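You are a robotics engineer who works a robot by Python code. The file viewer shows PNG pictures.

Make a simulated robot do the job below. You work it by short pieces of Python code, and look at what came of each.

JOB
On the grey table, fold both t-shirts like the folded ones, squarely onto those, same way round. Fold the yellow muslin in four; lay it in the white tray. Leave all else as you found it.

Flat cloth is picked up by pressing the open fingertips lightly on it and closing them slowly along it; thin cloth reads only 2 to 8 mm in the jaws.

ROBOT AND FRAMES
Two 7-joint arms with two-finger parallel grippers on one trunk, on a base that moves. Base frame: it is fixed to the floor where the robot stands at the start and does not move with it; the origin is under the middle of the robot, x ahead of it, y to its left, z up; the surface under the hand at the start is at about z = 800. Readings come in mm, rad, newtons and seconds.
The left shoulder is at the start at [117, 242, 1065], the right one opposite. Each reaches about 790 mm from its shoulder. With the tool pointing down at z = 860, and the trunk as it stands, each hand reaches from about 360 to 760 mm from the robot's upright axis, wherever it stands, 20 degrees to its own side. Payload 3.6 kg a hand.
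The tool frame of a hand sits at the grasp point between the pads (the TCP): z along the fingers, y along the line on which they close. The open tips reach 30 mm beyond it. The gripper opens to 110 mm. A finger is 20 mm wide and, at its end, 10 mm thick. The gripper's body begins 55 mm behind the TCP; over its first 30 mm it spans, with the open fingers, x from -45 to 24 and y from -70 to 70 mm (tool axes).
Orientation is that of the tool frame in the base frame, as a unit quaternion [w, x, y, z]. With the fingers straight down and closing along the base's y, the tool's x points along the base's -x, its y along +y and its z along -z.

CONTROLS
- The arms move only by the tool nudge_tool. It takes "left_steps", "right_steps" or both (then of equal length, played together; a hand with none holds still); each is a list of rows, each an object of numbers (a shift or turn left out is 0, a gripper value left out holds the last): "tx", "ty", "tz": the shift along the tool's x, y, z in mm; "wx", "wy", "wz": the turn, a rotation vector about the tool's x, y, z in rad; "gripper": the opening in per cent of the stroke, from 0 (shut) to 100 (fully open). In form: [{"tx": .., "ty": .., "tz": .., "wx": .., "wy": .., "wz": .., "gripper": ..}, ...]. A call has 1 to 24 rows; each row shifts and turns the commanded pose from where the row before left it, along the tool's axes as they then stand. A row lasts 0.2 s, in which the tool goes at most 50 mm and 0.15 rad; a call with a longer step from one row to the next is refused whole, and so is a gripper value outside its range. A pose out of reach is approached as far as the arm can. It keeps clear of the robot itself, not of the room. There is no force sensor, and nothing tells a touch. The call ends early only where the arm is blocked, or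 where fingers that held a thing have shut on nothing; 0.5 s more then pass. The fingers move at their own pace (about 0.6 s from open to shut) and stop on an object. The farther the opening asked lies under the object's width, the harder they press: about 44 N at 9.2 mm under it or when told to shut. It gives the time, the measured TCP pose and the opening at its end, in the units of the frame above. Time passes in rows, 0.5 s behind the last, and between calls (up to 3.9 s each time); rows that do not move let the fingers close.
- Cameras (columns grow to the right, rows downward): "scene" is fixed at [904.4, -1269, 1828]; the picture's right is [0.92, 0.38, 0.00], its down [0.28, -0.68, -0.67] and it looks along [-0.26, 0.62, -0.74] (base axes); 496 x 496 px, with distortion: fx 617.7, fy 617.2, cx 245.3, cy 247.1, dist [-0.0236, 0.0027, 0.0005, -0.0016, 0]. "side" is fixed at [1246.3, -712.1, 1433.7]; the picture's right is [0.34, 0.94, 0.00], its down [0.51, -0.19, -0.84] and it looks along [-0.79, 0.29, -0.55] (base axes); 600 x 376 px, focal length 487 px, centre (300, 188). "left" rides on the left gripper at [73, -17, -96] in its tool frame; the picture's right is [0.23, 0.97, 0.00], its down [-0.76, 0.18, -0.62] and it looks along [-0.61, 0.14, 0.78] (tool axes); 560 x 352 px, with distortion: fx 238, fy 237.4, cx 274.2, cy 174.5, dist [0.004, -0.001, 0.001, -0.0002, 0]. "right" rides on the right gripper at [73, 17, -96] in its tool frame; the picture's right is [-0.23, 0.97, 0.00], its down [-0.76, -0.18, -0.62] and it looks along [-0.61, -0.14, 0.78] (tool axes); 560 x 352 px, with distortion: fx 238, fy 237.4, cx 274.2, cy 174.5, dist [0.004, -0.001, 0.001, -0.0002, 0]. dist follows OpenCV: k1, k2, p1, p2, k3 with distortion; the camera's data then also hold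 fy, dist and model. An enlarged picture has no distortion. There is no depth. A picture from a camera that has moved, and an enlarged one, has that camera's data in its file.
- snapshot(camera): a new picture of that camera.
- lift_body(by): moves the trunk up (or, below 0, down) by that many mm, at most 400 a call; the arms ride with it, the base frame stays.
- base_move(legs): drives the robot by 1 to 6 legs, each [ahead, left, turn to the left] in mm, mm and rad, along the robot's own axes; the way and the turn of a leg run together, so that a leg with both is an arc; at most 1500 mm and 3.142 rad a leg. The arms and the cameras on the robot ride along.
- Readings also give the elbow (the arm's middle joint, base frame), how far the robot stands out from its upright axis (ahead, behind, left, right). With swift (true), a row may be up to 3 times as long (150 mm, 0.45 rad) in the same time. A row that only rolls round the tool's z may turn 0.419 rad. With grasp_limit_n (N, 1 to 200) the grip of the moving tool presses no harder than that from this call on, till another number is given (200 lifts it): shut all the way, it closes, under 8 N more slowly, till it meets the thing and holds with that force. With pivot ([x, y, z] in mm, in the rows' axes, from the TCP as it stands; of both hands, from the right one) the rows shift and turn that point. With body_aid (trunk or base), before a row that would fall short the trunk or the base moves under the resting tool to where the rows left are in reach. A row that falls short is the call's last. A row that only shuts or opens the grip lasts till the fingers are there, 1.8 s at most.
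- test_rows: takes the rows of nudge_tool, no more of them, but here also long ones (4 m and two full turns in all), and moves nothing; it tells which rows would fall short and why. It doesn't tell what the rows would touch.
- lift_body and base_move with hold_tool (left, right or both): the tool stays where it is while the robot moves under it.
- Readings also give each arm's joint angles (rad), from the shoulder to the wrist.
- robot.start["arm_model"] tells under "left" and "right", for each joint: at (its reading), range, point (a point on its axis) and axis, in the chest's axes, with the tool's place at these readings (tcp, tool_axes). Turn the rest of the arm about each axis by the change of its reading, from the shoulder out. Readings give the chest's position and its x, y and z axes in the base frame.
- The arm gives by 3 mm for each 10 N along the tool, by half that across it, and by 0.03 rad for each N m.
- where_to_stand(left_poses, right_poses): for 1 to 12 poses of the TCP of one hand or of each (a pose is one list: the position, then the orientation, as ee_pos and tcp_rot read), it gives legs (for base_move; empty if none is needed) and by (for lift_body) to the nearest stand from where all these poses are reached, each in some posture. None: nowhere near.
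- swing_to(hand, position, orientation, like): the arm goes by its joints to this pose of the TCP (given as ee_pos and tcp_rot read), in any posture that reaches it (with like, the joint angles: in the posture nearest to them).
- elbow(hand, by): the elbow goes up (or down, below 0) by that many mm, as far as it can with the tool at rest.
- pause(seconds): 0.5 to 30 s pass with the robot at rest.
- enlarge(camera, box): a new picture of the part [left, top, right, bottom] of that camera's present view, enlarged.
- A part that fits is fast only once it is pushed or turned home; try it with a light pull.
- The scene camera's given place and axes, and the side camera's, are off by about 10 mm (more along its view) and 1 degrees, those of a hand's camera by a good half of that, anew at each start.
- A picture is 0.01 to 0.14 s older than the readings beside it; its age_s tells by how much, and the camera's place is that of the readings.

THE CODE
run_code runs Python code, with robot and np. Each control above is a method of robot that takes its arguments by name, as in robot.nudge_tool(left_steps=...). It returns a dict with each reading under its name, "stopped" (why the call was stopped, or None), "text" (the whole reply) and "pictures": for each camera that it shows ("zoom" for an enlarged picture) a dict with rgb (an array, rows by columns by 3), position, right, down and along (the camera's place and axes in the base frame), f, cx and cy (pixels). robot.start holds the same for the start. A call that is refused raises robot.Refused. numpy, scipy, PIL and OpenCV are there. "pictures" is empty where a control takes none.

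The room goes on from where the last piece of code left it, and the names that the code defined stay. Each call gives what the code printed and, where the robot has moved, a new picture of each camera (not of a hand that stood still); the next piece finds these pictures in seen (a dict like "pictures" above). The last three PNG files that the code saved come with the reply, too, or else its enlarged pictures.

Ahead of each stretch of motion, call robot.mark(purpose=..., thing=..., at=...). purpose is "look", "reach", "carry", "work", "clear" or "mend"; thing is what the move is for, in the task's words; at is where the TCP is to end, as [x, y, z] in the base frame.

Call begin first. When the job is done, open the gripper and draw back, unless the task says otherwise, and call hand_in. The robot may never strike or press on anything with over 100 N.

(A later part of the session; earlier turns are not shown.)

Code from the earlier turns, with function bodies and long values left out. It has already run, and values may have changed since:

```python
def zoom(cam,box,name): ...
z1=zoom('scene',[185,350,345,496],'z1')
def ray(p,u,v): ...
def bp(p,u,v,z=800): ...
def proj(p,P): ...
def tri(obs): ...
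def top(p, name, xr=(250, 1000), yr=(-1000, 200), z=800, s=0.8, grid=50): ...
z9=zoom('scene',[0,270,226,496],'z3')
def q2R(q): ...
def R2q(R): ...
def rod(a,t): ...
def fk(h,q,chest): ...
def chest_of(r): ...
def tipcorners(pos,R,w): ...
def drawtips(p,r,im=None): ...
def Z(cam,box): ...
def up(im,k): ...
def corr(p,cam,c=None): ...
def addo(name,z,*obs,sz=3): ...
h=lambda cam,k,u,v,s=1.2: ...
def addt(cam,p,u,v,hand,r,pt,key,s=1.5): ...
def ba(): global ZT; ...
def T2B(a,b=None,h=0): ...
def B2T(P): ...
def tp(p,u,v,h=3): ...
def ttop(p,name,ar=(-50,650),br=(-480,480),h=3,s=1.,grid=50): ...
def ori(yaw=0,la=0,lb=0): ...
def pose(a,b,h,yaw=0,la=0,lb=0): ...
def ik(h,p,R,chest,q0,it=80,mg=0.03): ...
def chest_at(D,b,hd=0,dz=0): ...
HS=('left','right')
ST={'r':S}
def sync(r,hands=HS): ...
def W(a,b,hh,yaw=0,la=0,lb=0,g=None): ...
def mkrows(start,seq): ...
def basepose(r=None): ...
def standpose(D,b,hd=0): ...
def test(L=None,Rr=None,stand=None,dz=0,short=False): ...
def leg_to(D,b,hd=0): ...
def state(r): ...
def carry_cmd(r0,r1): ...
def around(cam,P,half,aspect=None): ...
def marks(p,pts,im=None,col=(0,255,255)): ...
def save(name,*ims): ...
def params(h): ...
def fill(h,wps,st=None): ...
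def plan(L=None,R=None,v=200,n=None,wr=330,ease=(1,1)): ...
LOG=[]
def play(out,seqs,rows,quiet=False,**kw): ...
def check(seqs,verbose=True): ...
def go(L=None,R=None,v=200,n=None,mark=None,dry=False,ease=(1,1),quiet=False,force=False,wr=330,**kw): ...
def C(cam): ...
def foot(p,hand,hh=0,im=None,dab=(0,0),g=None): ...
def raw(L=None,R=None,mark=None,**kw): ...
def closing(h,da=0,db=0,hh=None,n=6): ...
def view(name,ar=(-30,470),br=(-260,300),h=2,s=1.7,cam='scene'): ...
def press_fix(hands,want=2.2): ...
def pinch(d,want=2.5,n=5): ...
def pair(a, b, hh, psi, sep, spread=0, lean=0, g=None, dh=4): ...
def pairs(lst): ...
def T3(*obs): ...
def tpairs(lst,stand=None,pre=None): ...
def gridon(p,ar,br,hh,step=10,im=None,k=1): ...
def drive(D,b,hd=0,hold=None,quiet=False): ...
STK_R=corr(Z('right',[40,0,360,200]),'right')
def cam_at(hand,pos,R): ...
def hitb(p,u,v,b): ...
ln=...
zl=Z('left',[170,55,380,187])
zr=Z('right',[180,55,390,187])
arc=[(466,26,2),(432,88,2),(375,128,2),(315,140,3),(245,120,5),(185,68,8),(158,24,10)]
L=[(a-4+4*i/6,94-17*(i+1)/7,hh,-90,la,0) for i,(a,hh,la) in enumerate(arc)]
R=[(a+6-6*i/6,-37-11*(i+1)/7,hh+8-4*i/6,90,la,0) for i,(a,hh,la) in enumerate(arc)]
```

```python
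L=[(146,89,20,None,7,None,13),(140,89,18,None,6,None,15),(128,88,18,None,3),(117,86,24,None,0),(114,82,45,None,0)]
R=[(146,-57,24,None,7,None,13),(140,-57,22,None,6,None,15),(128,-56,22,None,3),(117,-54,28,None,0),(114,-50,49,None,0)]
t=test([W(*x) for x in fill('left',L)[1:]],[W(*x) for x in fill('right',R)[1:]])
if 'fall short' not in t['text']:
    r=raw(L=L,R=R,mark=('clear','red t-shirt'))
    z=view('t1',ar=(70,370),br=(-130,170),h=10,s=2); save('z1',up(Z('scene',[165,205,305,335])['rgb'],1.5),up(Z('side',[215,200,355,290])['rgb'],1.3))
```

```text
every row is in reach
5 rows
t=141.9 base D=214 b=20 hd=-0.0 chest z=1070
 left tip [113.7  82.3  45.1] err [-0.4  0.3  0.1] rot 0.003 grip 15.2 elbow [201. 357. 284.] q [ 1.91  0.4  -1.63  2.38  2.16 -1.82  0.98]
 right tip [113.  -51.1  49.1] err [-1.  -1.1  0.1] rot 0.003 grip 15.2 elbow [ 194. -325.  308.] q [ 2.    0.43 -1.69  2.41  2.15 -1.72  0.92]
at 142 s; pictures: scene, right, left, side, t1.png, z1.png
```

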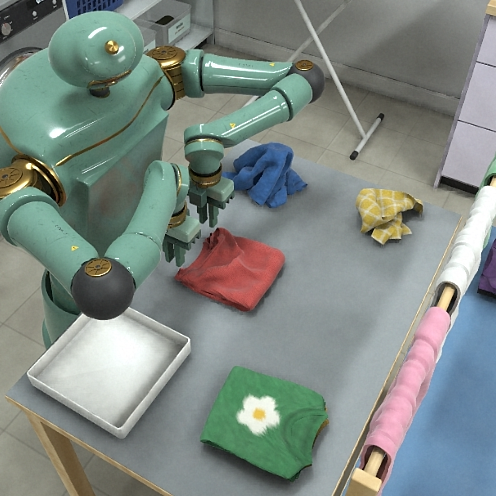

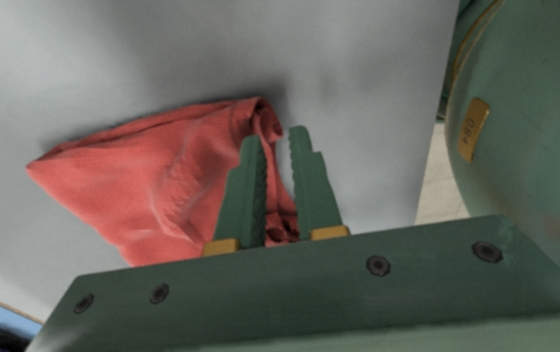

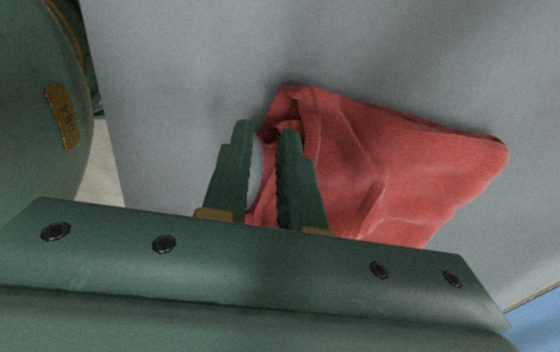

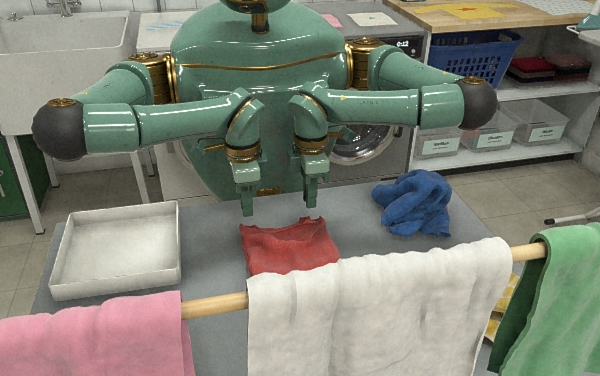

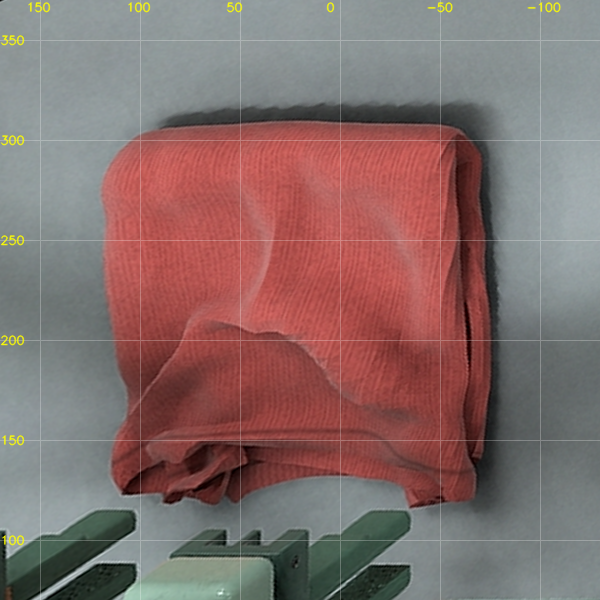

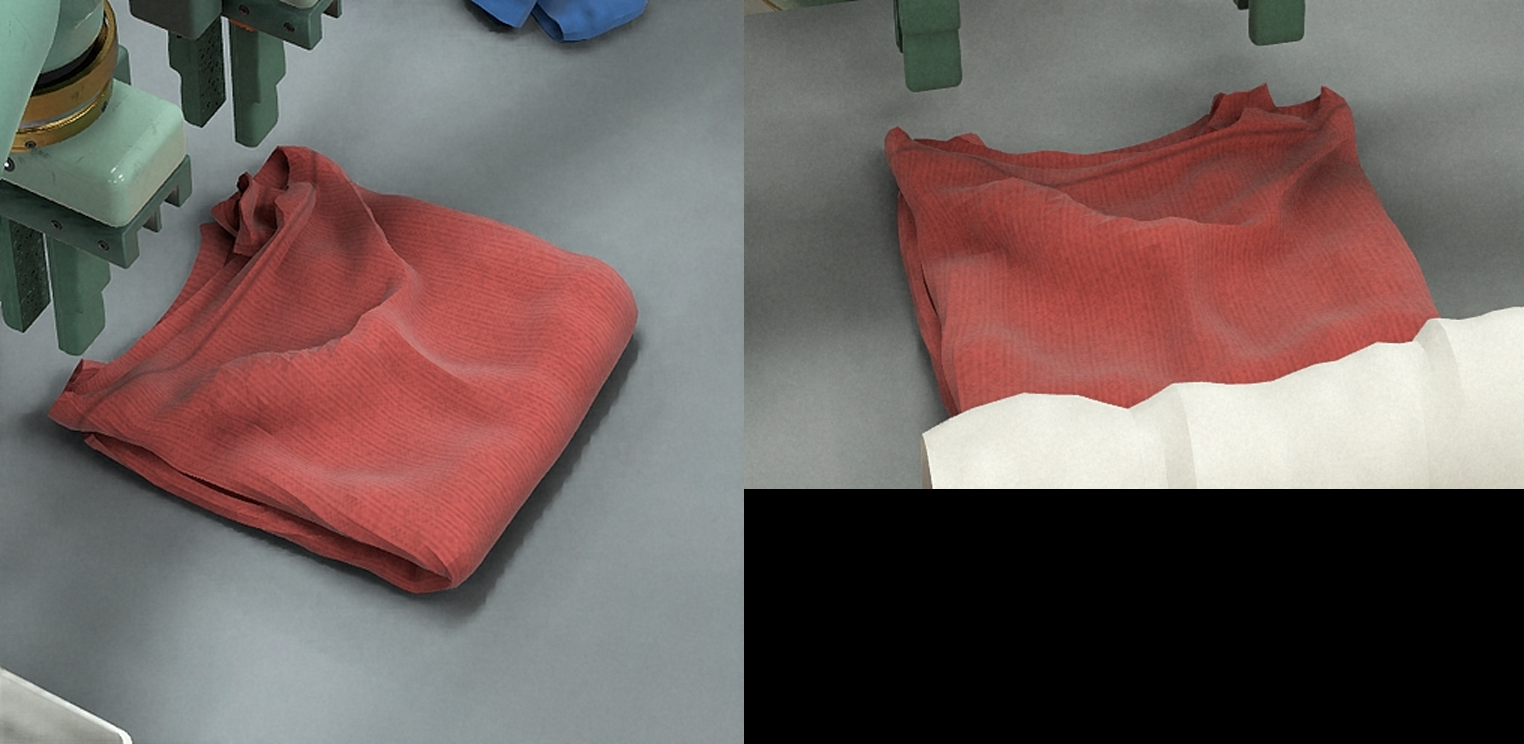

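```python
L=[(140,66,50,-90,0,0,8),(176,54,38,-90,0,0,0),(182,53,7.5)]; R=[(135,-50,52,90,0,0,8),(168,-50,40,90,0,0,0),(176,-50,15)]
r=go(L=L,R=R,v=130,mark=('mend','red t-shirt'),quiet=True); print(press_fix(HS))
L=[(160,55,7),(145,58,9),(118,60,9),(110,62,30)]; R=[(158,-49,14),(143,-47,14),(118,-45,14),(110,-44,34)]
r=go(L=L,R=R,v=70)
z=view('t1',ar=(70,370),br=(-130,170),h=10,s=2); save('z1',up(Z('scene',[165,205,305,335])['rgb'],1.5),up(Z('side',[215,200,355,290])['rgb'],1.3))
```

```text
{'left': (np.float64(0.39999999999997726), np.float64(5.699999999999977)), 'right': (np.float64(0.5), np.float64(13.3))}
9 rows
t=145.7 base D=214 b=20 hd=-0.0 chest z=1069
 left tip [109.3  62.   30.6] err [-0.7 -0.1  0.6] rot 0.003 grip 0.0 elbow [208. 333. 275.] q [ 1.89  0.32 -1.66  2.34  2.11 -1.8   1.01]
 right tip [108.9 -45.3  34. ] err [-1.1 -1.2  0. ] rot 0.003 grip 0.0 elbow [ 198. -317.  296.] q [ 1.96  0.4  -1.71  2.4   2.1  -1.71  0.94]
at 146 s; pictures: scene, right, left, side, t1.png, z1.png
```

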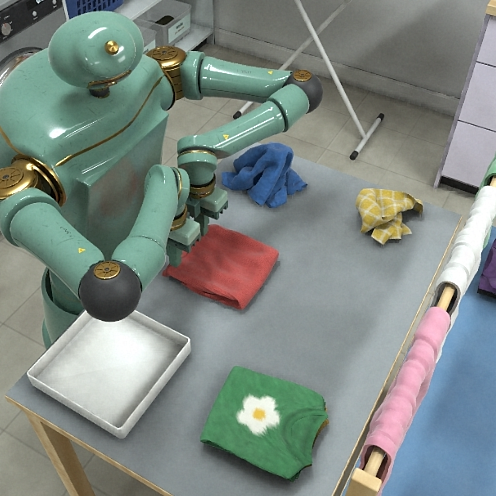

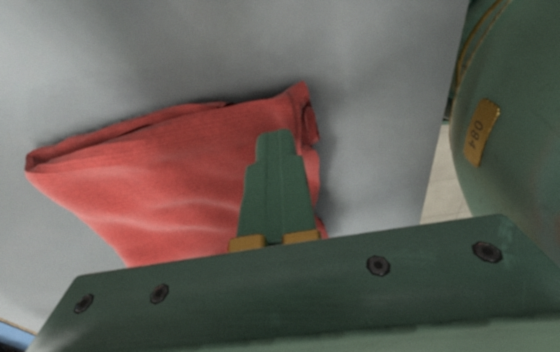

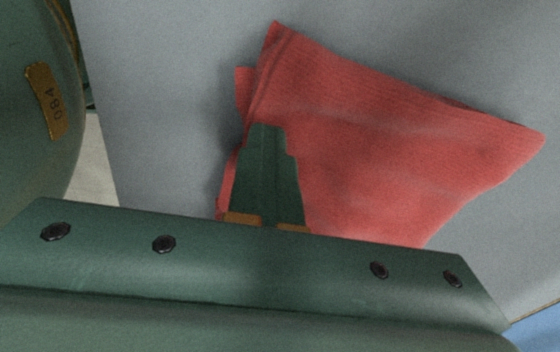

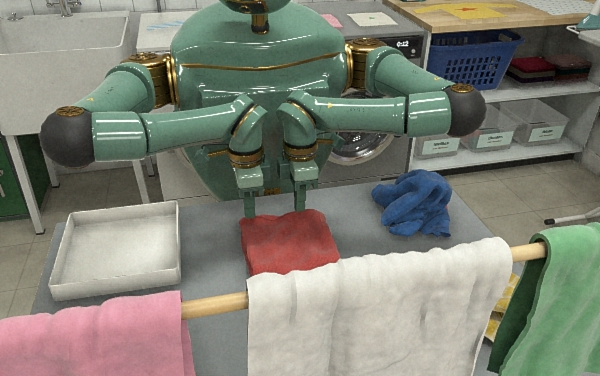

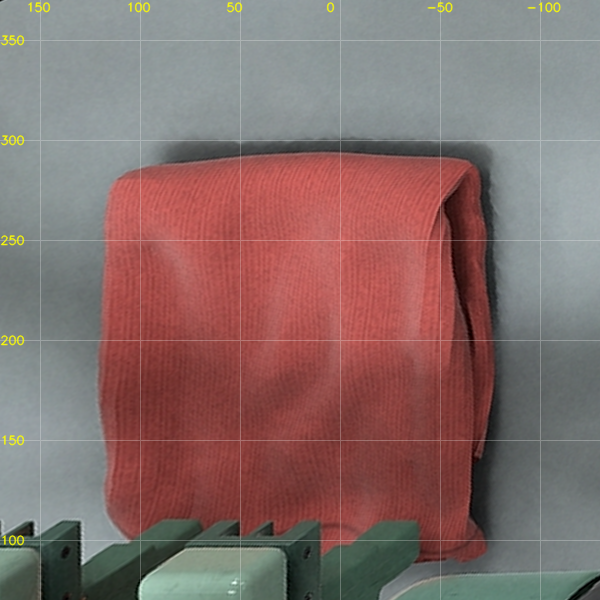

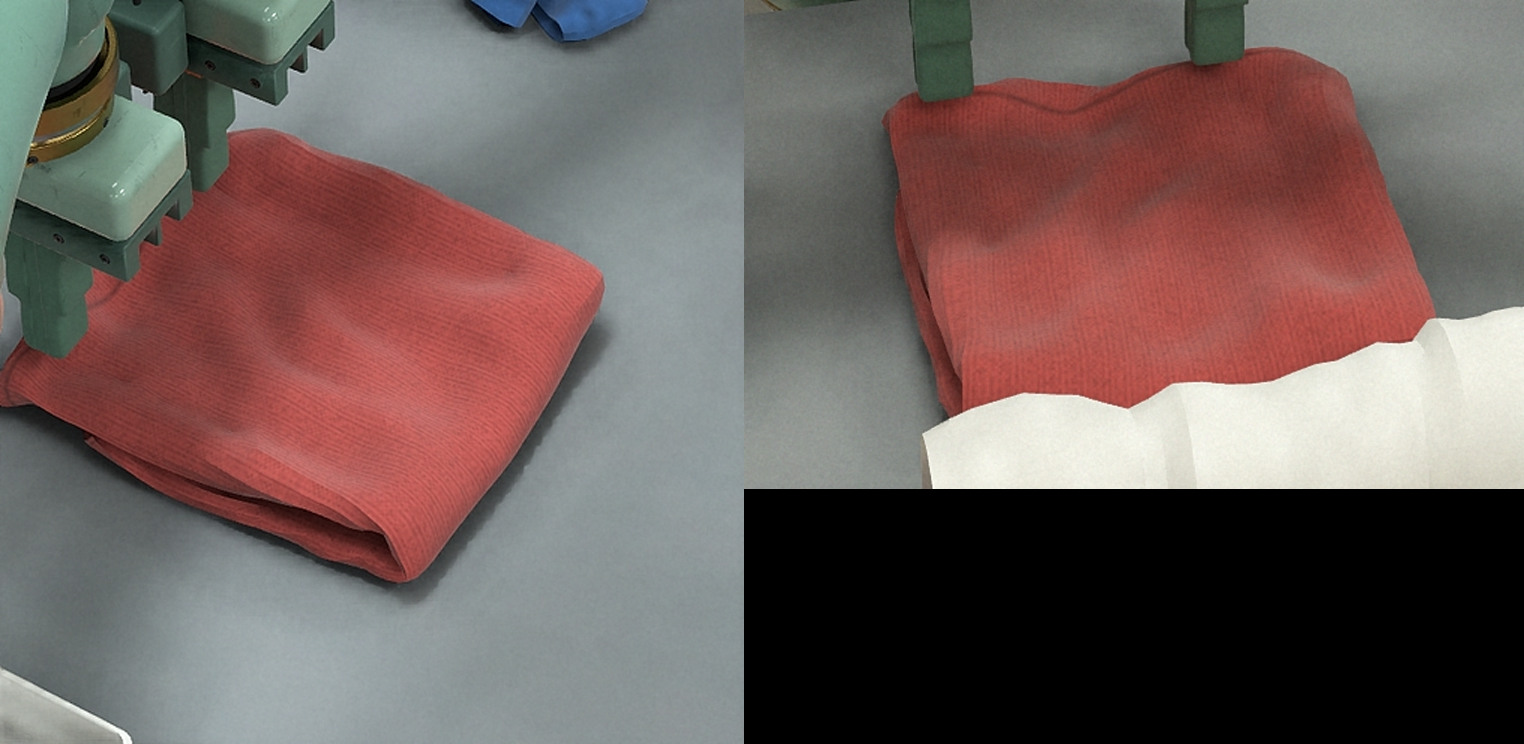

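```python
L=[(140,68,52),(235,78,52),(256,78,35),(258,78,8.5)]; R=[(140,-42,56),(238,-37,56),(260,-37,40),(262,-37,14.5)]
r=go(L=L,R=R,v=170,mark=('mend','red t-shirt'),quiet=True); print(press_fix(HS))
r=go(L=[(288,77,8.5)],R=[(292,-38,14.5)],v=60)
z=view('t1',ar=(70,370),br=(-130,170),h=10,s=2); save('z1',up(Z('scene',[155,205,305,335])['rgb'],1.5),up(Z('side',[215,200,355,290])['rgb'],1.3))
```

```text
{'left': (np.float64(1.3999999999999773), np.float64(7.699999999999977)), 'right': (np.float64(0.20000000000004547), np.float64(12.500000000000046))}
5 rows
t=149.2 base D=214 b=20 hd=-0.0 chest z=1069
 left tip [287.5  77.5   9. ] err [-0.5  0.5  0.5] rot 0.002 grip 0.0 elbow [201. 353. 234.] q [ 1.74  0.39 -1.56  1.76  2.08 -1.9   0.41]
 right tip [290.7 -38.2  14.2] err [-1.3 -0.2 -0.3] rot 0.003 grip 0.0 elbow [ 201. -314.  254.] q [ 1.82  0.39 -1.63  1.75  2.1  -1.82  0.36]
at 149 s; pictures: scene, right, left, side, t1.png, z1.png
```

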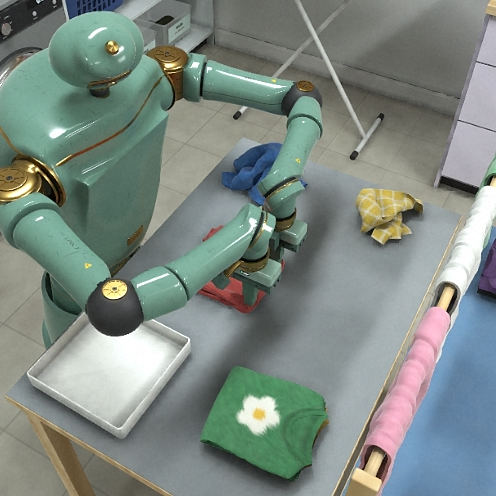

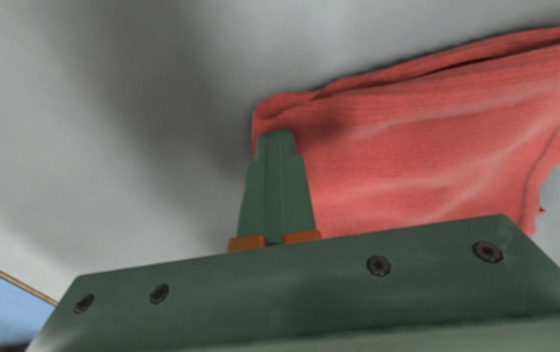

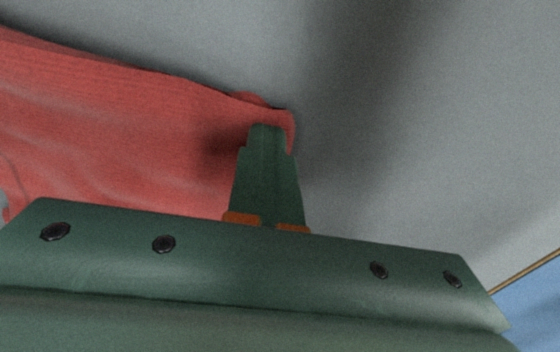

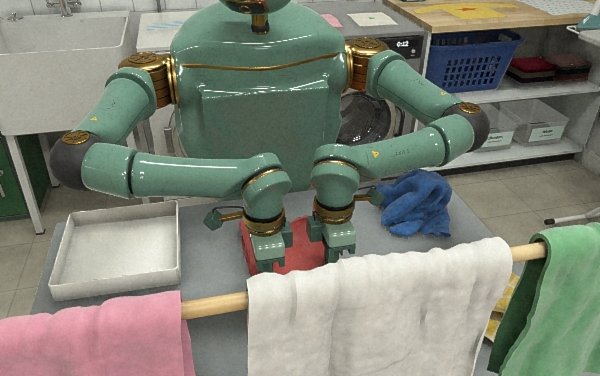

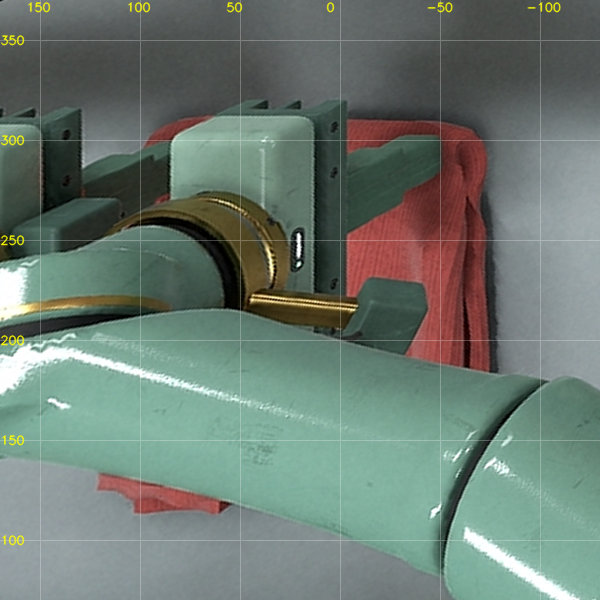

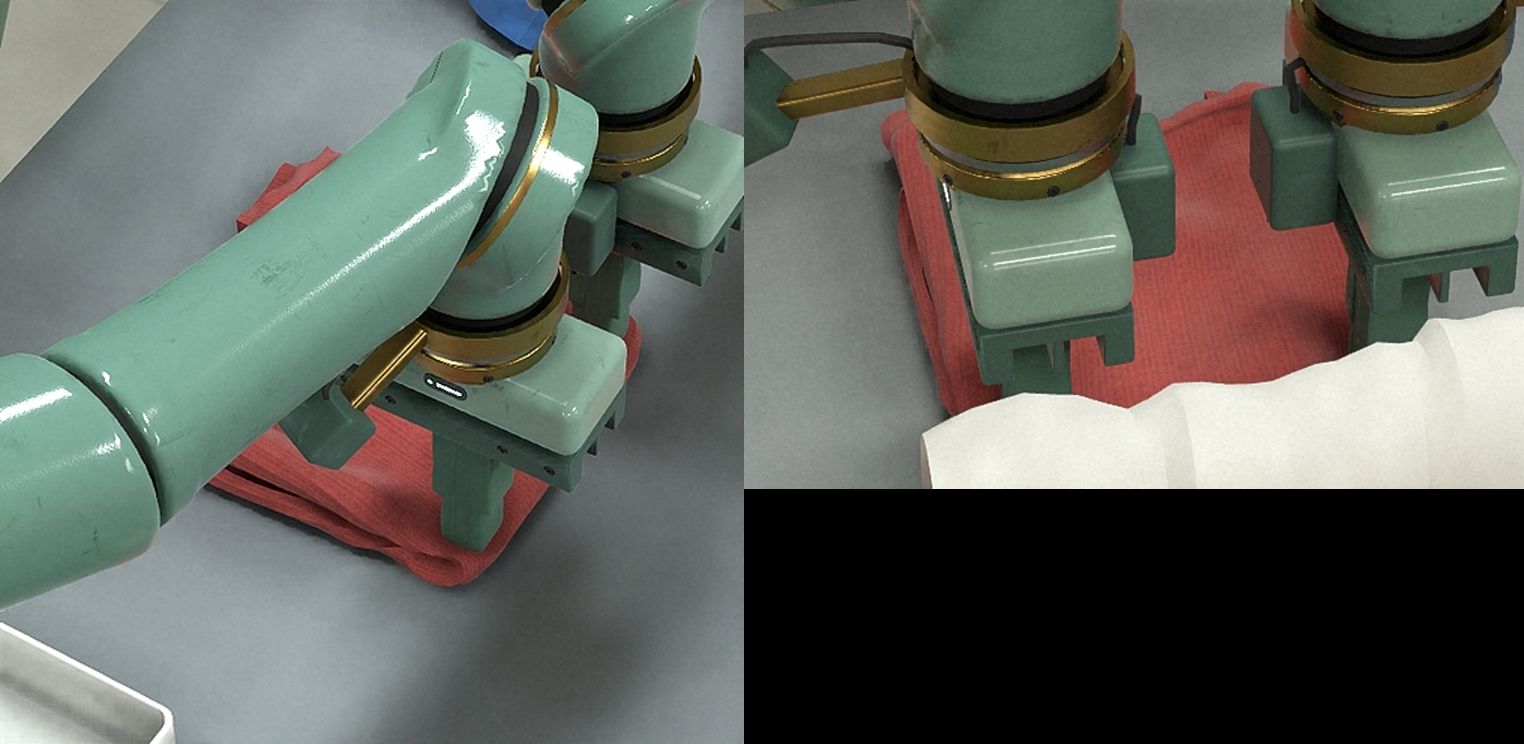

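```python
L=[(286,77,40),(230,74,62,-90,3,0,30),(150,72,60,-90,6,0,48),(136,72,45,-90,6,0,48)]; R=[(290,-38,45),(232,-42,66,90,3,0,30),(150,-44,64,90,6,0,48),(136,-44,49,90,6,0,48)]
if go(L=L,R=R,v=190,dry=True):
    r=go(L=L,R=R,v=190,mark=('reach','red t-shirt'))
    zl=corr(Z('left',[150,30,400,200]),'left'); zr=corr(Z('right',[160,45,410,215]),'right')
    save('z2',gridon(zl,(80,200),(0,150),3,k=1.6),gridon(zr,(80,200),(-100,50),7,k=1.6))
    z=view('t1',ar=(70,370),br=(-130,170),h=10,s=2)
```

```text
test: 7 rows; every row is in reach
7 rows
t=151.1 base D=214 b=20 hd=-0.0 chest z=1069
 left tip [135.6  72.2  45.6] err [-0.5  0.1  0.6] rot 0.003 grip 46.4 elbow [204. 345. 293.] q [ 1.95  0.36 -1.65  2.36  2.09 -1.84  1.02]
 right tip [135.1 -44.7  49.9] err [-1.  -0.6  0.9] rot 0.004 grip 46.4 elbow [ 196. -317.  312.] q [ 2.02  0.4  -1.7   2.4   2.08 -1.76  0.96]
at 151 s; pictures: scene, right, left, side, z2.png, t1.png
```

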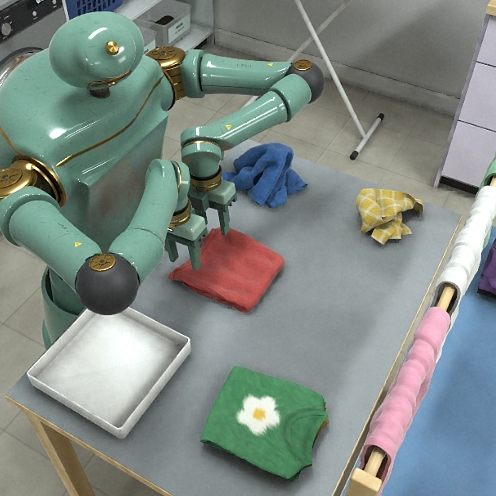

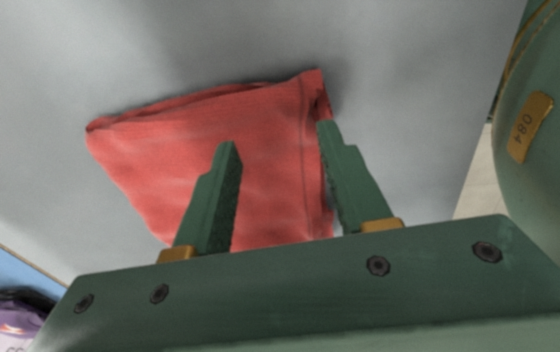

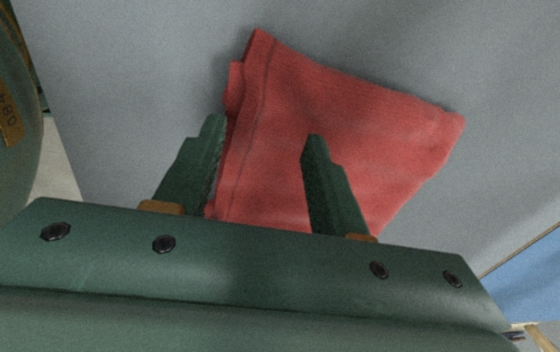

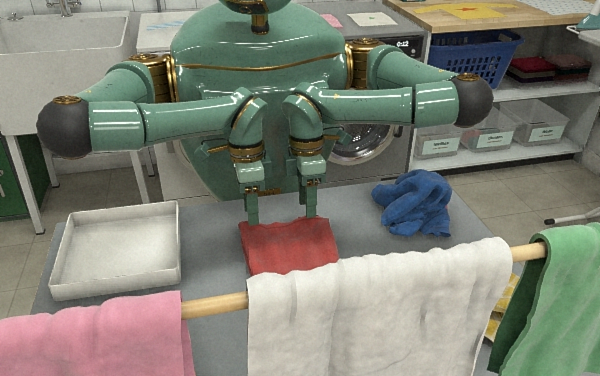

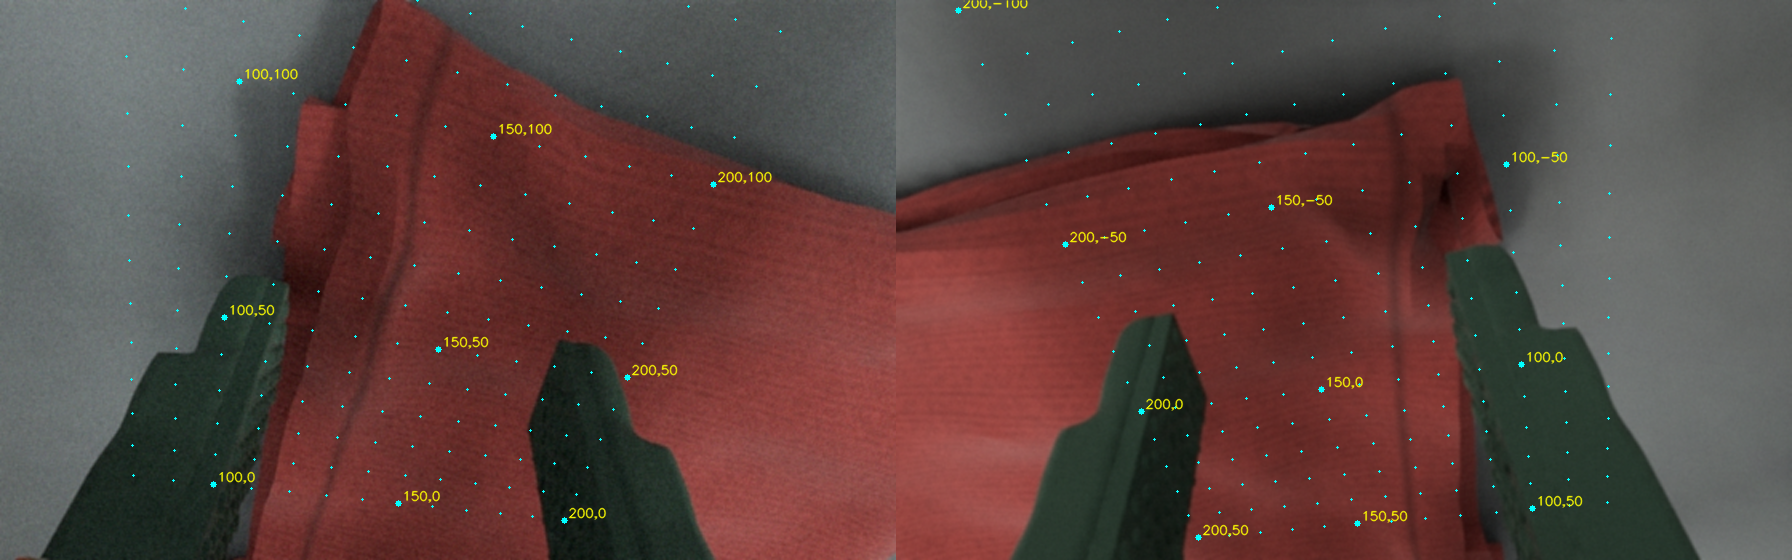

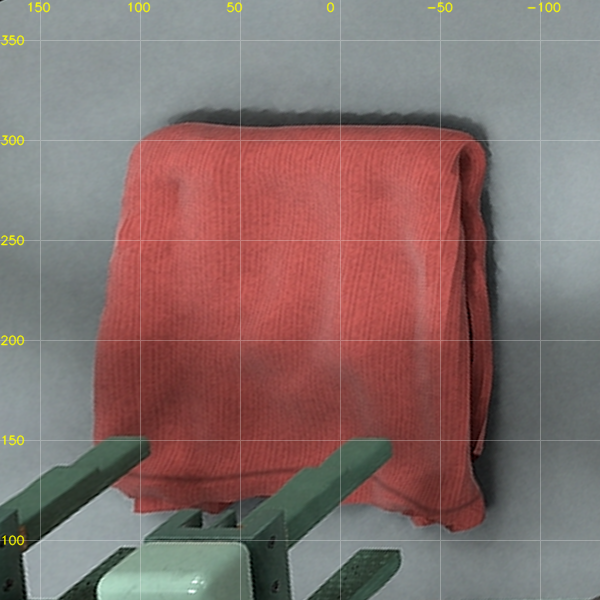

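```python
L=[(135,80,22,-90,8,0,52),(135,79,9),(135,70,7),(135,69,0.5)]; R=[(130,-40,26,90,8,0,54),(130,-40,13),(130,-44,11),(130,-44,4.5)]
if go(L=L,R=R,v=55,dry=True):
    r=go(L=L,R=R,v=55,mark=('reach','red t-shirt')); print(press_fix(HS))
    zl=Z('left',[170,55,380,187]); zr=Z('right',[180,55,390,187]); save('z2',zl['rgb'],zr['rgb'])
```

```text
test: 7 rows; every row is in reach
7 rows
t=153.0 base D=214 b=20 hd=-0.0 chest z=1069
 left tip [134.4  69.7   3. ] err [-0.7  0.7  2.5] rot 0.003 grip 51.6 elbow [207. 337. 254.] q [ 1.83  0.33 -1.73  2.37  1.91 -1.86  1.07]
 right tip [128.6 -44.5   7.1] err [-1.4 -0.6  2.6] rot 0.005 grip 52.4 elbow [ 203. -311.  276.] q [ 1.91  0.38 -1.78  2.43  1.89 -1.77  1.04]
{'left': (np.float64(2.491957937752886), np.float64(0.791957937752886)), 'right': (np.float64(2.5919579377527953), np.float64(4.891957937752795))}
at 153 s; pictures: scene, right, left, side, z2.png
```

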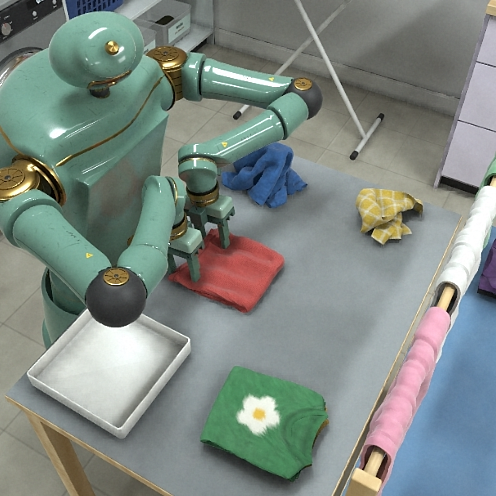

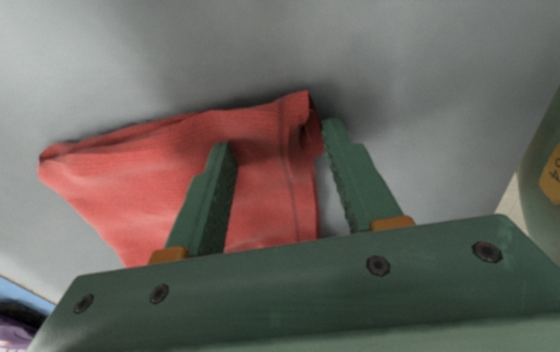

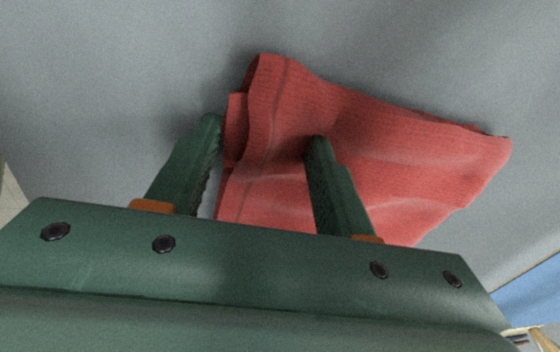

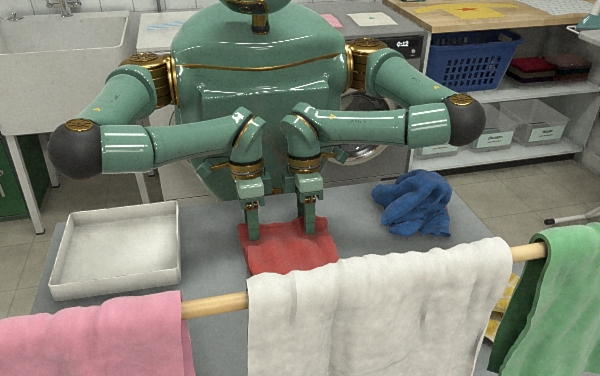

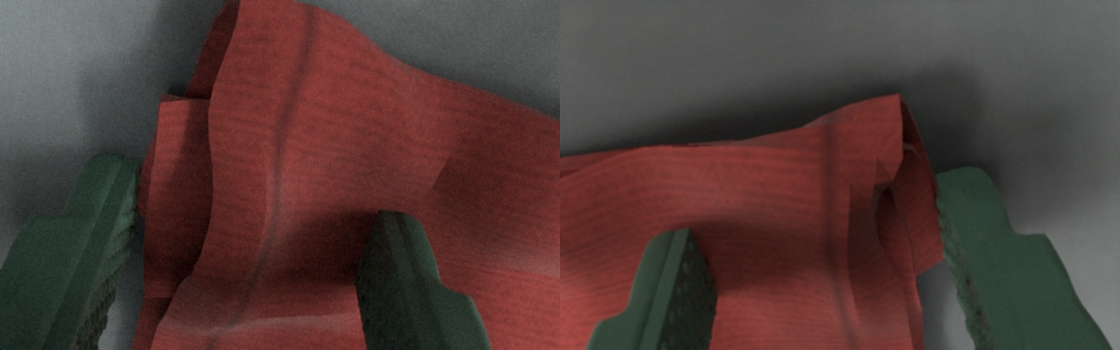

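```python
fs=[.15,.3,.45,.6,.75,.9,1,1]
L=[(135+21*f,69,0.3-.3*f,-90,8+4*f,0,52*(1-f) if f<.9 else 0) for f in fs]; R=[(130+22*f,-44,4.3-.3*f,90,8+4*f,0,54*(1-f) if f<.9 else 0) for f in fs]
t=test([W(*x) for x in L],[W(*x) for x in R])
if 'fall short' not in t['text']:
    r=raw(L=L,R=R,mark=('reach','red t-shirt'))
    zl=Z('left',[170,55,380,187]); zr=Z('right',[180,55,390,187]); save('z2',zl['rgb'],zr['rgb'])
```

```text
every row is in reach
8 rows
t=154.9 base D=214 b=20 hd=-0.0 chest z=1069
 left tip [154.   68.9   2.2] err [-2.  -0.1  2.2] rot 0.001 grip 6.4 elbow [207. 338. 255.] q [ 1.83  0.34 -1.74  2.35  1.85 -1.88  1.06]
 right tip [148.3 -44.7   6.4] err [-3.6 -0.6  2.5] rot 0.007 grip 6.4 elbow [ 203. -310.  278.] q [ 1.92  0.38 -1.8   2.41  1.83 -1.79  1.03]
at 155 s; pictures: scene, right, left, side, z2.png
```

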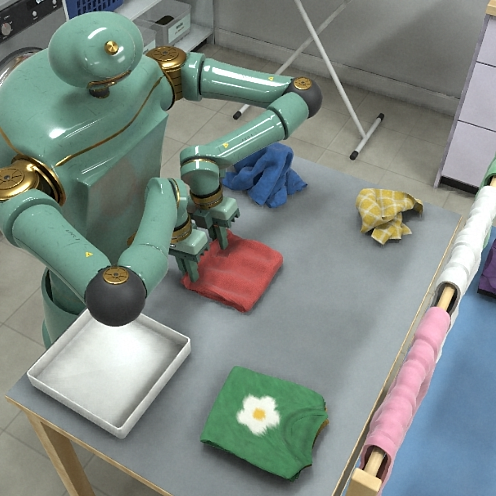

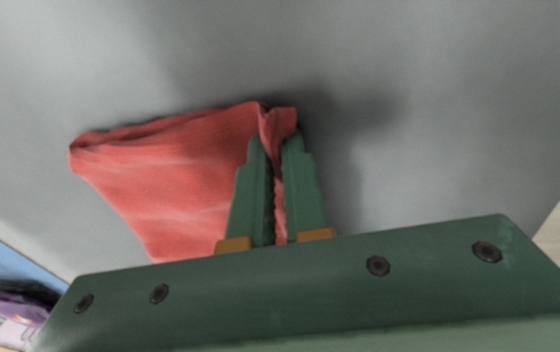

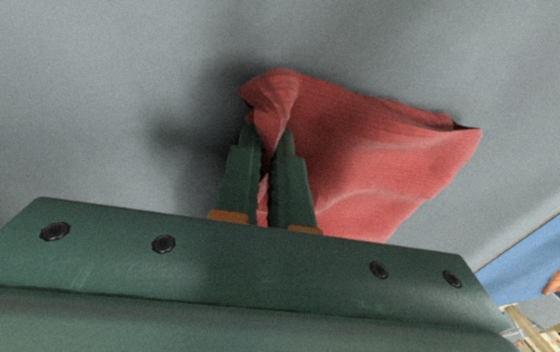

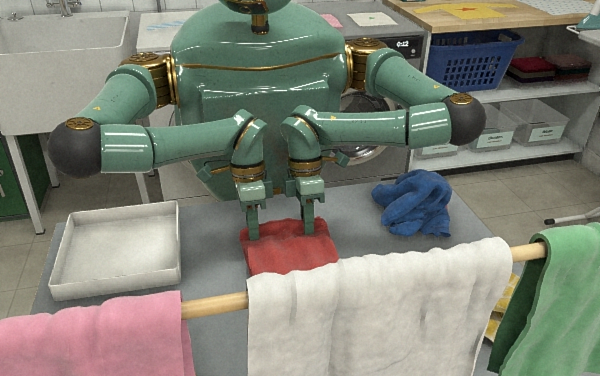

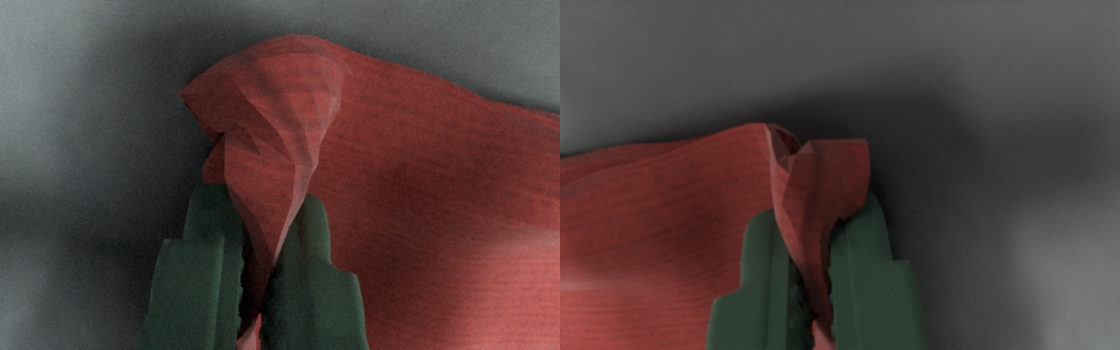

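```python
r=go(L=[(165,69,30,-90,10),(195,69,90,-90,6)],R=[(162,-44,34,90,10),(193,-44,94,90,6)],v=130,mark=('carry','red t-shirt'))
save('z1',up(Z('scene',[165,185,305,335])['rgb'],1.3),up(Z('left',[150,20,450,210])['rgb'],1.),up(Z('right',[110,20,410,210])['rgb'],1.))
```

```text
6 rows
t=156.9 base D=214 b=20 hd=-0.0 chest z=1069
 left tip [194.7  69.4  89.7] err [-0.4  0.3 -0.3] rot 0.005 grip 4.8 elbow [198. 357. 312.] q [ 2.01  0.4  -1.57  2.17  2.24 -1.9   0.81]
 right tip [191.1 -44.8  94.6] err [-1.9 -0.8  0.6] rot 0.004 grip 6.4 elbow [ 186. -333.  335.] q [ 2.1   0.46 -1.64  2.21  2.24 -1.8   0.73]
at 157 s; pictures: scene, right, left, side, z1.png
```

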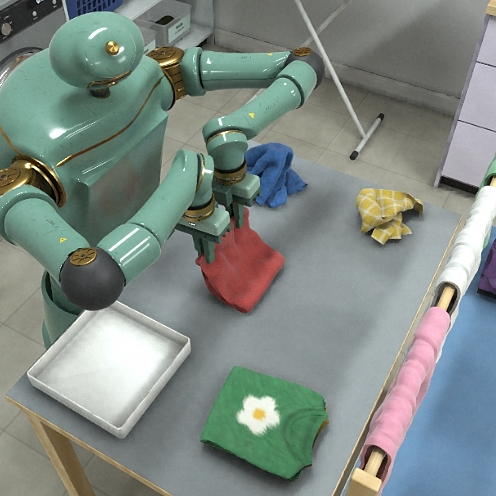

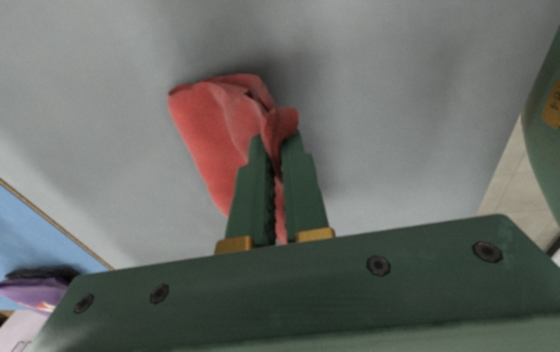

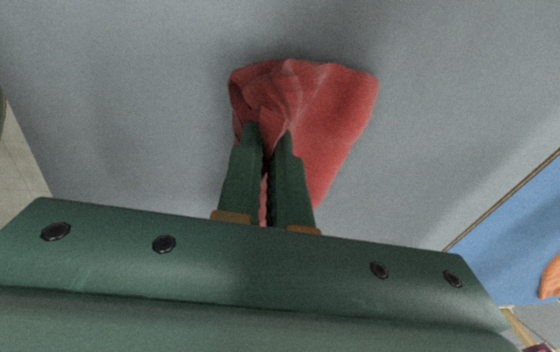

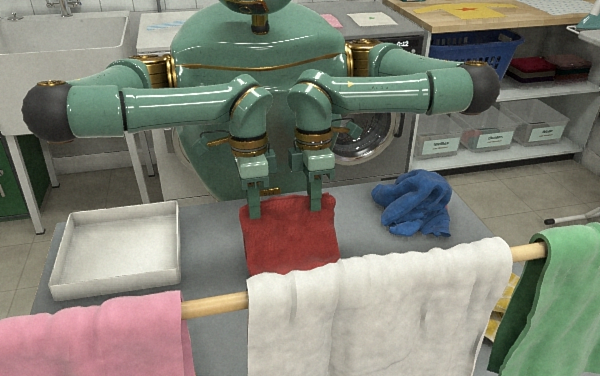

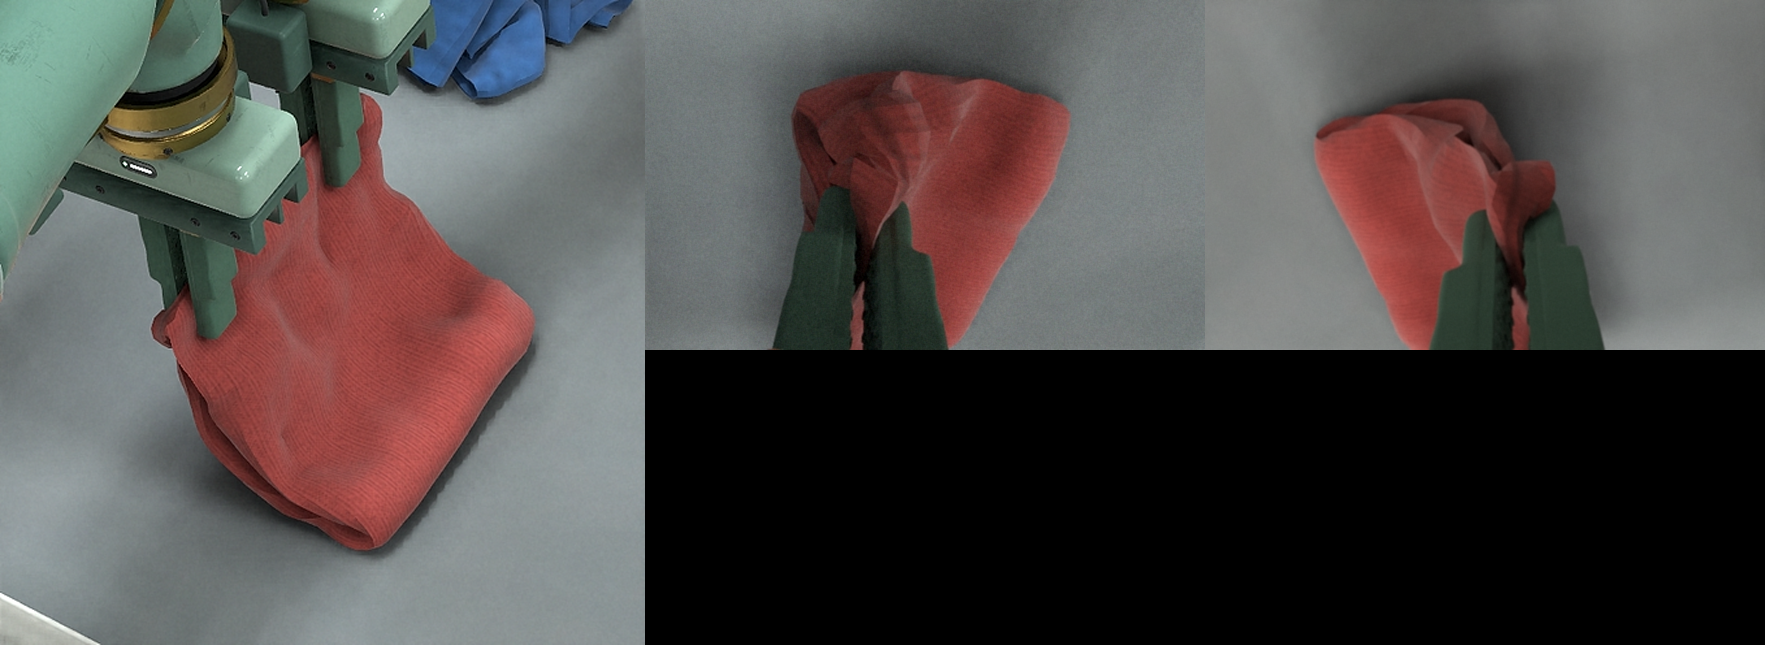

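```python
e=corr(z9,'scene'); o=B2T(e['position']); print('cam',o)
for n,pts in dict(left=[(57,312),(150,496)],mid=[(90,335),(183,496)],right=[(152,370),(211,496)]).items():
    q=tp(e,*pts[1],-300); d=(q[:2]-o[:2])/np.linalg.norm(q[:2]-o[:2])
    print(n,[(a,round(o[1]+(a-o[0])*d[1]/d[0])) for a in (20,40,60,80,100)])
e=corr(z1,'scene'); s=STK_R
for n,(p1,p2) in dict(flower=((229,223),(488,322)),NR=((48,303),(131,105)),tipR=((394,375),(477,585)),tipL=((443,230),(686,549)),shR=((320,424),(358,558)),shL=((425,168),(757,500))).items():
    print(n,T3((e,*p1),(s,p2[0]/1.7,p2[1]/1.7)),tp(e,*p1,27)[:2],tp(s,p2[0]/1.7,p2[1]/1.7,31)[:2])
print('NL',tp(e,148,73,27))
```

```text
cam [ 661.4005859  -728.75139409 1032.56625605]
left [(20, -446), (40, -455), (60, -464), (80, -473), (100, -481)]
mid [(20, -412), (40, -422), (60, -432), (80, -442), (100, -452)]
right [(20, -381), (40, -392), (60, -402), (80, -413), (100, -424)]
flower (array([ 438., -263.,   32.]), [[3.4, -0.7], [-2.7, -2.6]]) [ 435.2 -262.6] [ 439.7 -262.4]
NR (array([ 371., -353.,   23.]), [[2.1, 0.5], [-2.3, -2.5]]) [ 370.9 -354.6] [ 371.4 -347.2]
tipR (array([ 557., -297.,   32.]), [[3.9, -1.8], [-2.6, -1.9]]) [ 555.5 -296.8] [ 560.2 -295.9]
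tipL (array([ 545., -204.,   28.]), [[3.6, -2.7], [-2.9, -1.9]]) [ 543.6 -205.9] [ 544.5 -201.9]
shR (array([ 536., -342.,   35.]), [[4.9, -1.5], [-3.2, -2.3]]) [ 532.7 -340.5] [ 541.4 -342.9]
shL (array([ 519., -174.,   29.]), [[3.4, -2.8], [-3.2, -2.0]]) [ 518.2 -175.1] [ 520.  -171.7]
NL [ 345.2 -200.1   27. ]
at 157 s; pictures: none, as the robot has not moved
```

```python
def camlog(t,hand):
    rr=min(LOG,key=lambda r:abs(r['clock']-t)); return cam_at(hand,np.array(rr[hand+'_ee_pos']),q2R(rr[hand+'_tcp_rot']))
p=camlog(5.9,'left'); print('left foot',[tp(p,u,v,-800)[:2].tolist() for u,v in [(415,47),(410,57),(430,68)]])
p=camlog(17.2,'right'); print('right foot',[tp(p,u,v,-800)[:2].tolist() for u,v in [(118,49),(122,61),(100,72)]])
p=camlog(30.3,'right'); print('base',[tp(p,u,v,-700)[:2].tolist() for u,v in [(325,10),(330,60),(345,92),(380,100)]])
p=camlog(30.3,'left'); print('base',[tp(p,u,v,-700)[:2].tolist() for u,v in [(218,10),(213,60),(198,95),(160,105)]])
print(ST['r']['stands out'])
```

```text
left foot [[26.1, 409.5], [59.7, 411.1], [76.4, 507.2]]
right foot [[20.8, -411.7], [59.3, -422.2], [74.7, -526.5]]
base [[-130.7, -23.7], [-133.7, 117.9], [-177.5, 237.9], [-301.9, 297.3]]
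base [[-131.4, 49.8], [-135.7, -91.8], [-179.7, -222.6], [-315.1, -292.8]]
[480.0, 310.0, 390.0, 420.0]
at 157 s; pictures: none, as the robot has not moved
```

```python
sep=113
lay=[(362,-279,187,7,sep,0,4),(395,-275,166,7,sep,0,7),(445,-269,116,7,sep,0,12),(490,-263,68,7,sep,0,17),(507,-261,50,7,sep,0,19),(552,-255,56,7,sep,0,28)]
tpairs(lay,(214,-255,4))
r=go(**pairs([(245,12,160,0,sep,0,3),(300,10,212,1,sep,0,2),(335,5,222,3,sep,0,2)]),v=150,mark=('carry','red t-shirt'),quiet=True)
robot.mark(purpose='carry',thing='red t-shirt',at=[float(x) for x in W(340,-330,222)[0]])
r=drive(216,-255,4)
za=corr(Z('scene',[150,270,330,450]),'scene'); save('z1',up(za['rgb'],1.3),up(Z('left',[150,0,450,190])['rgb'],1.),up(Z('right',[110,0,410,190])['rgb'],1.))
```

```text
every row is in reach
t=161.1 base D=216 b=-253 hd=4.0 chest z=1071
 left tip [ 325.4 -179.1  221.8] err [0. 0. 0.] rot 0.000 grip 4.8 elbow [170.  62. 374.] q [ 2.19  0.25 -1.5   1.39  2.63 -2.21  0.45]
 right tip [ 338.1 -292.   226.2] err [0. 0. 0.] rot 0.000 grip 6.4 elbow [ 201. -542.  383.] q [ 2.24  0.33 -1.56  1.43  2.64 -2.17  0.26]
at 161 s; pictures: scene, right, left, side, z1.png
```

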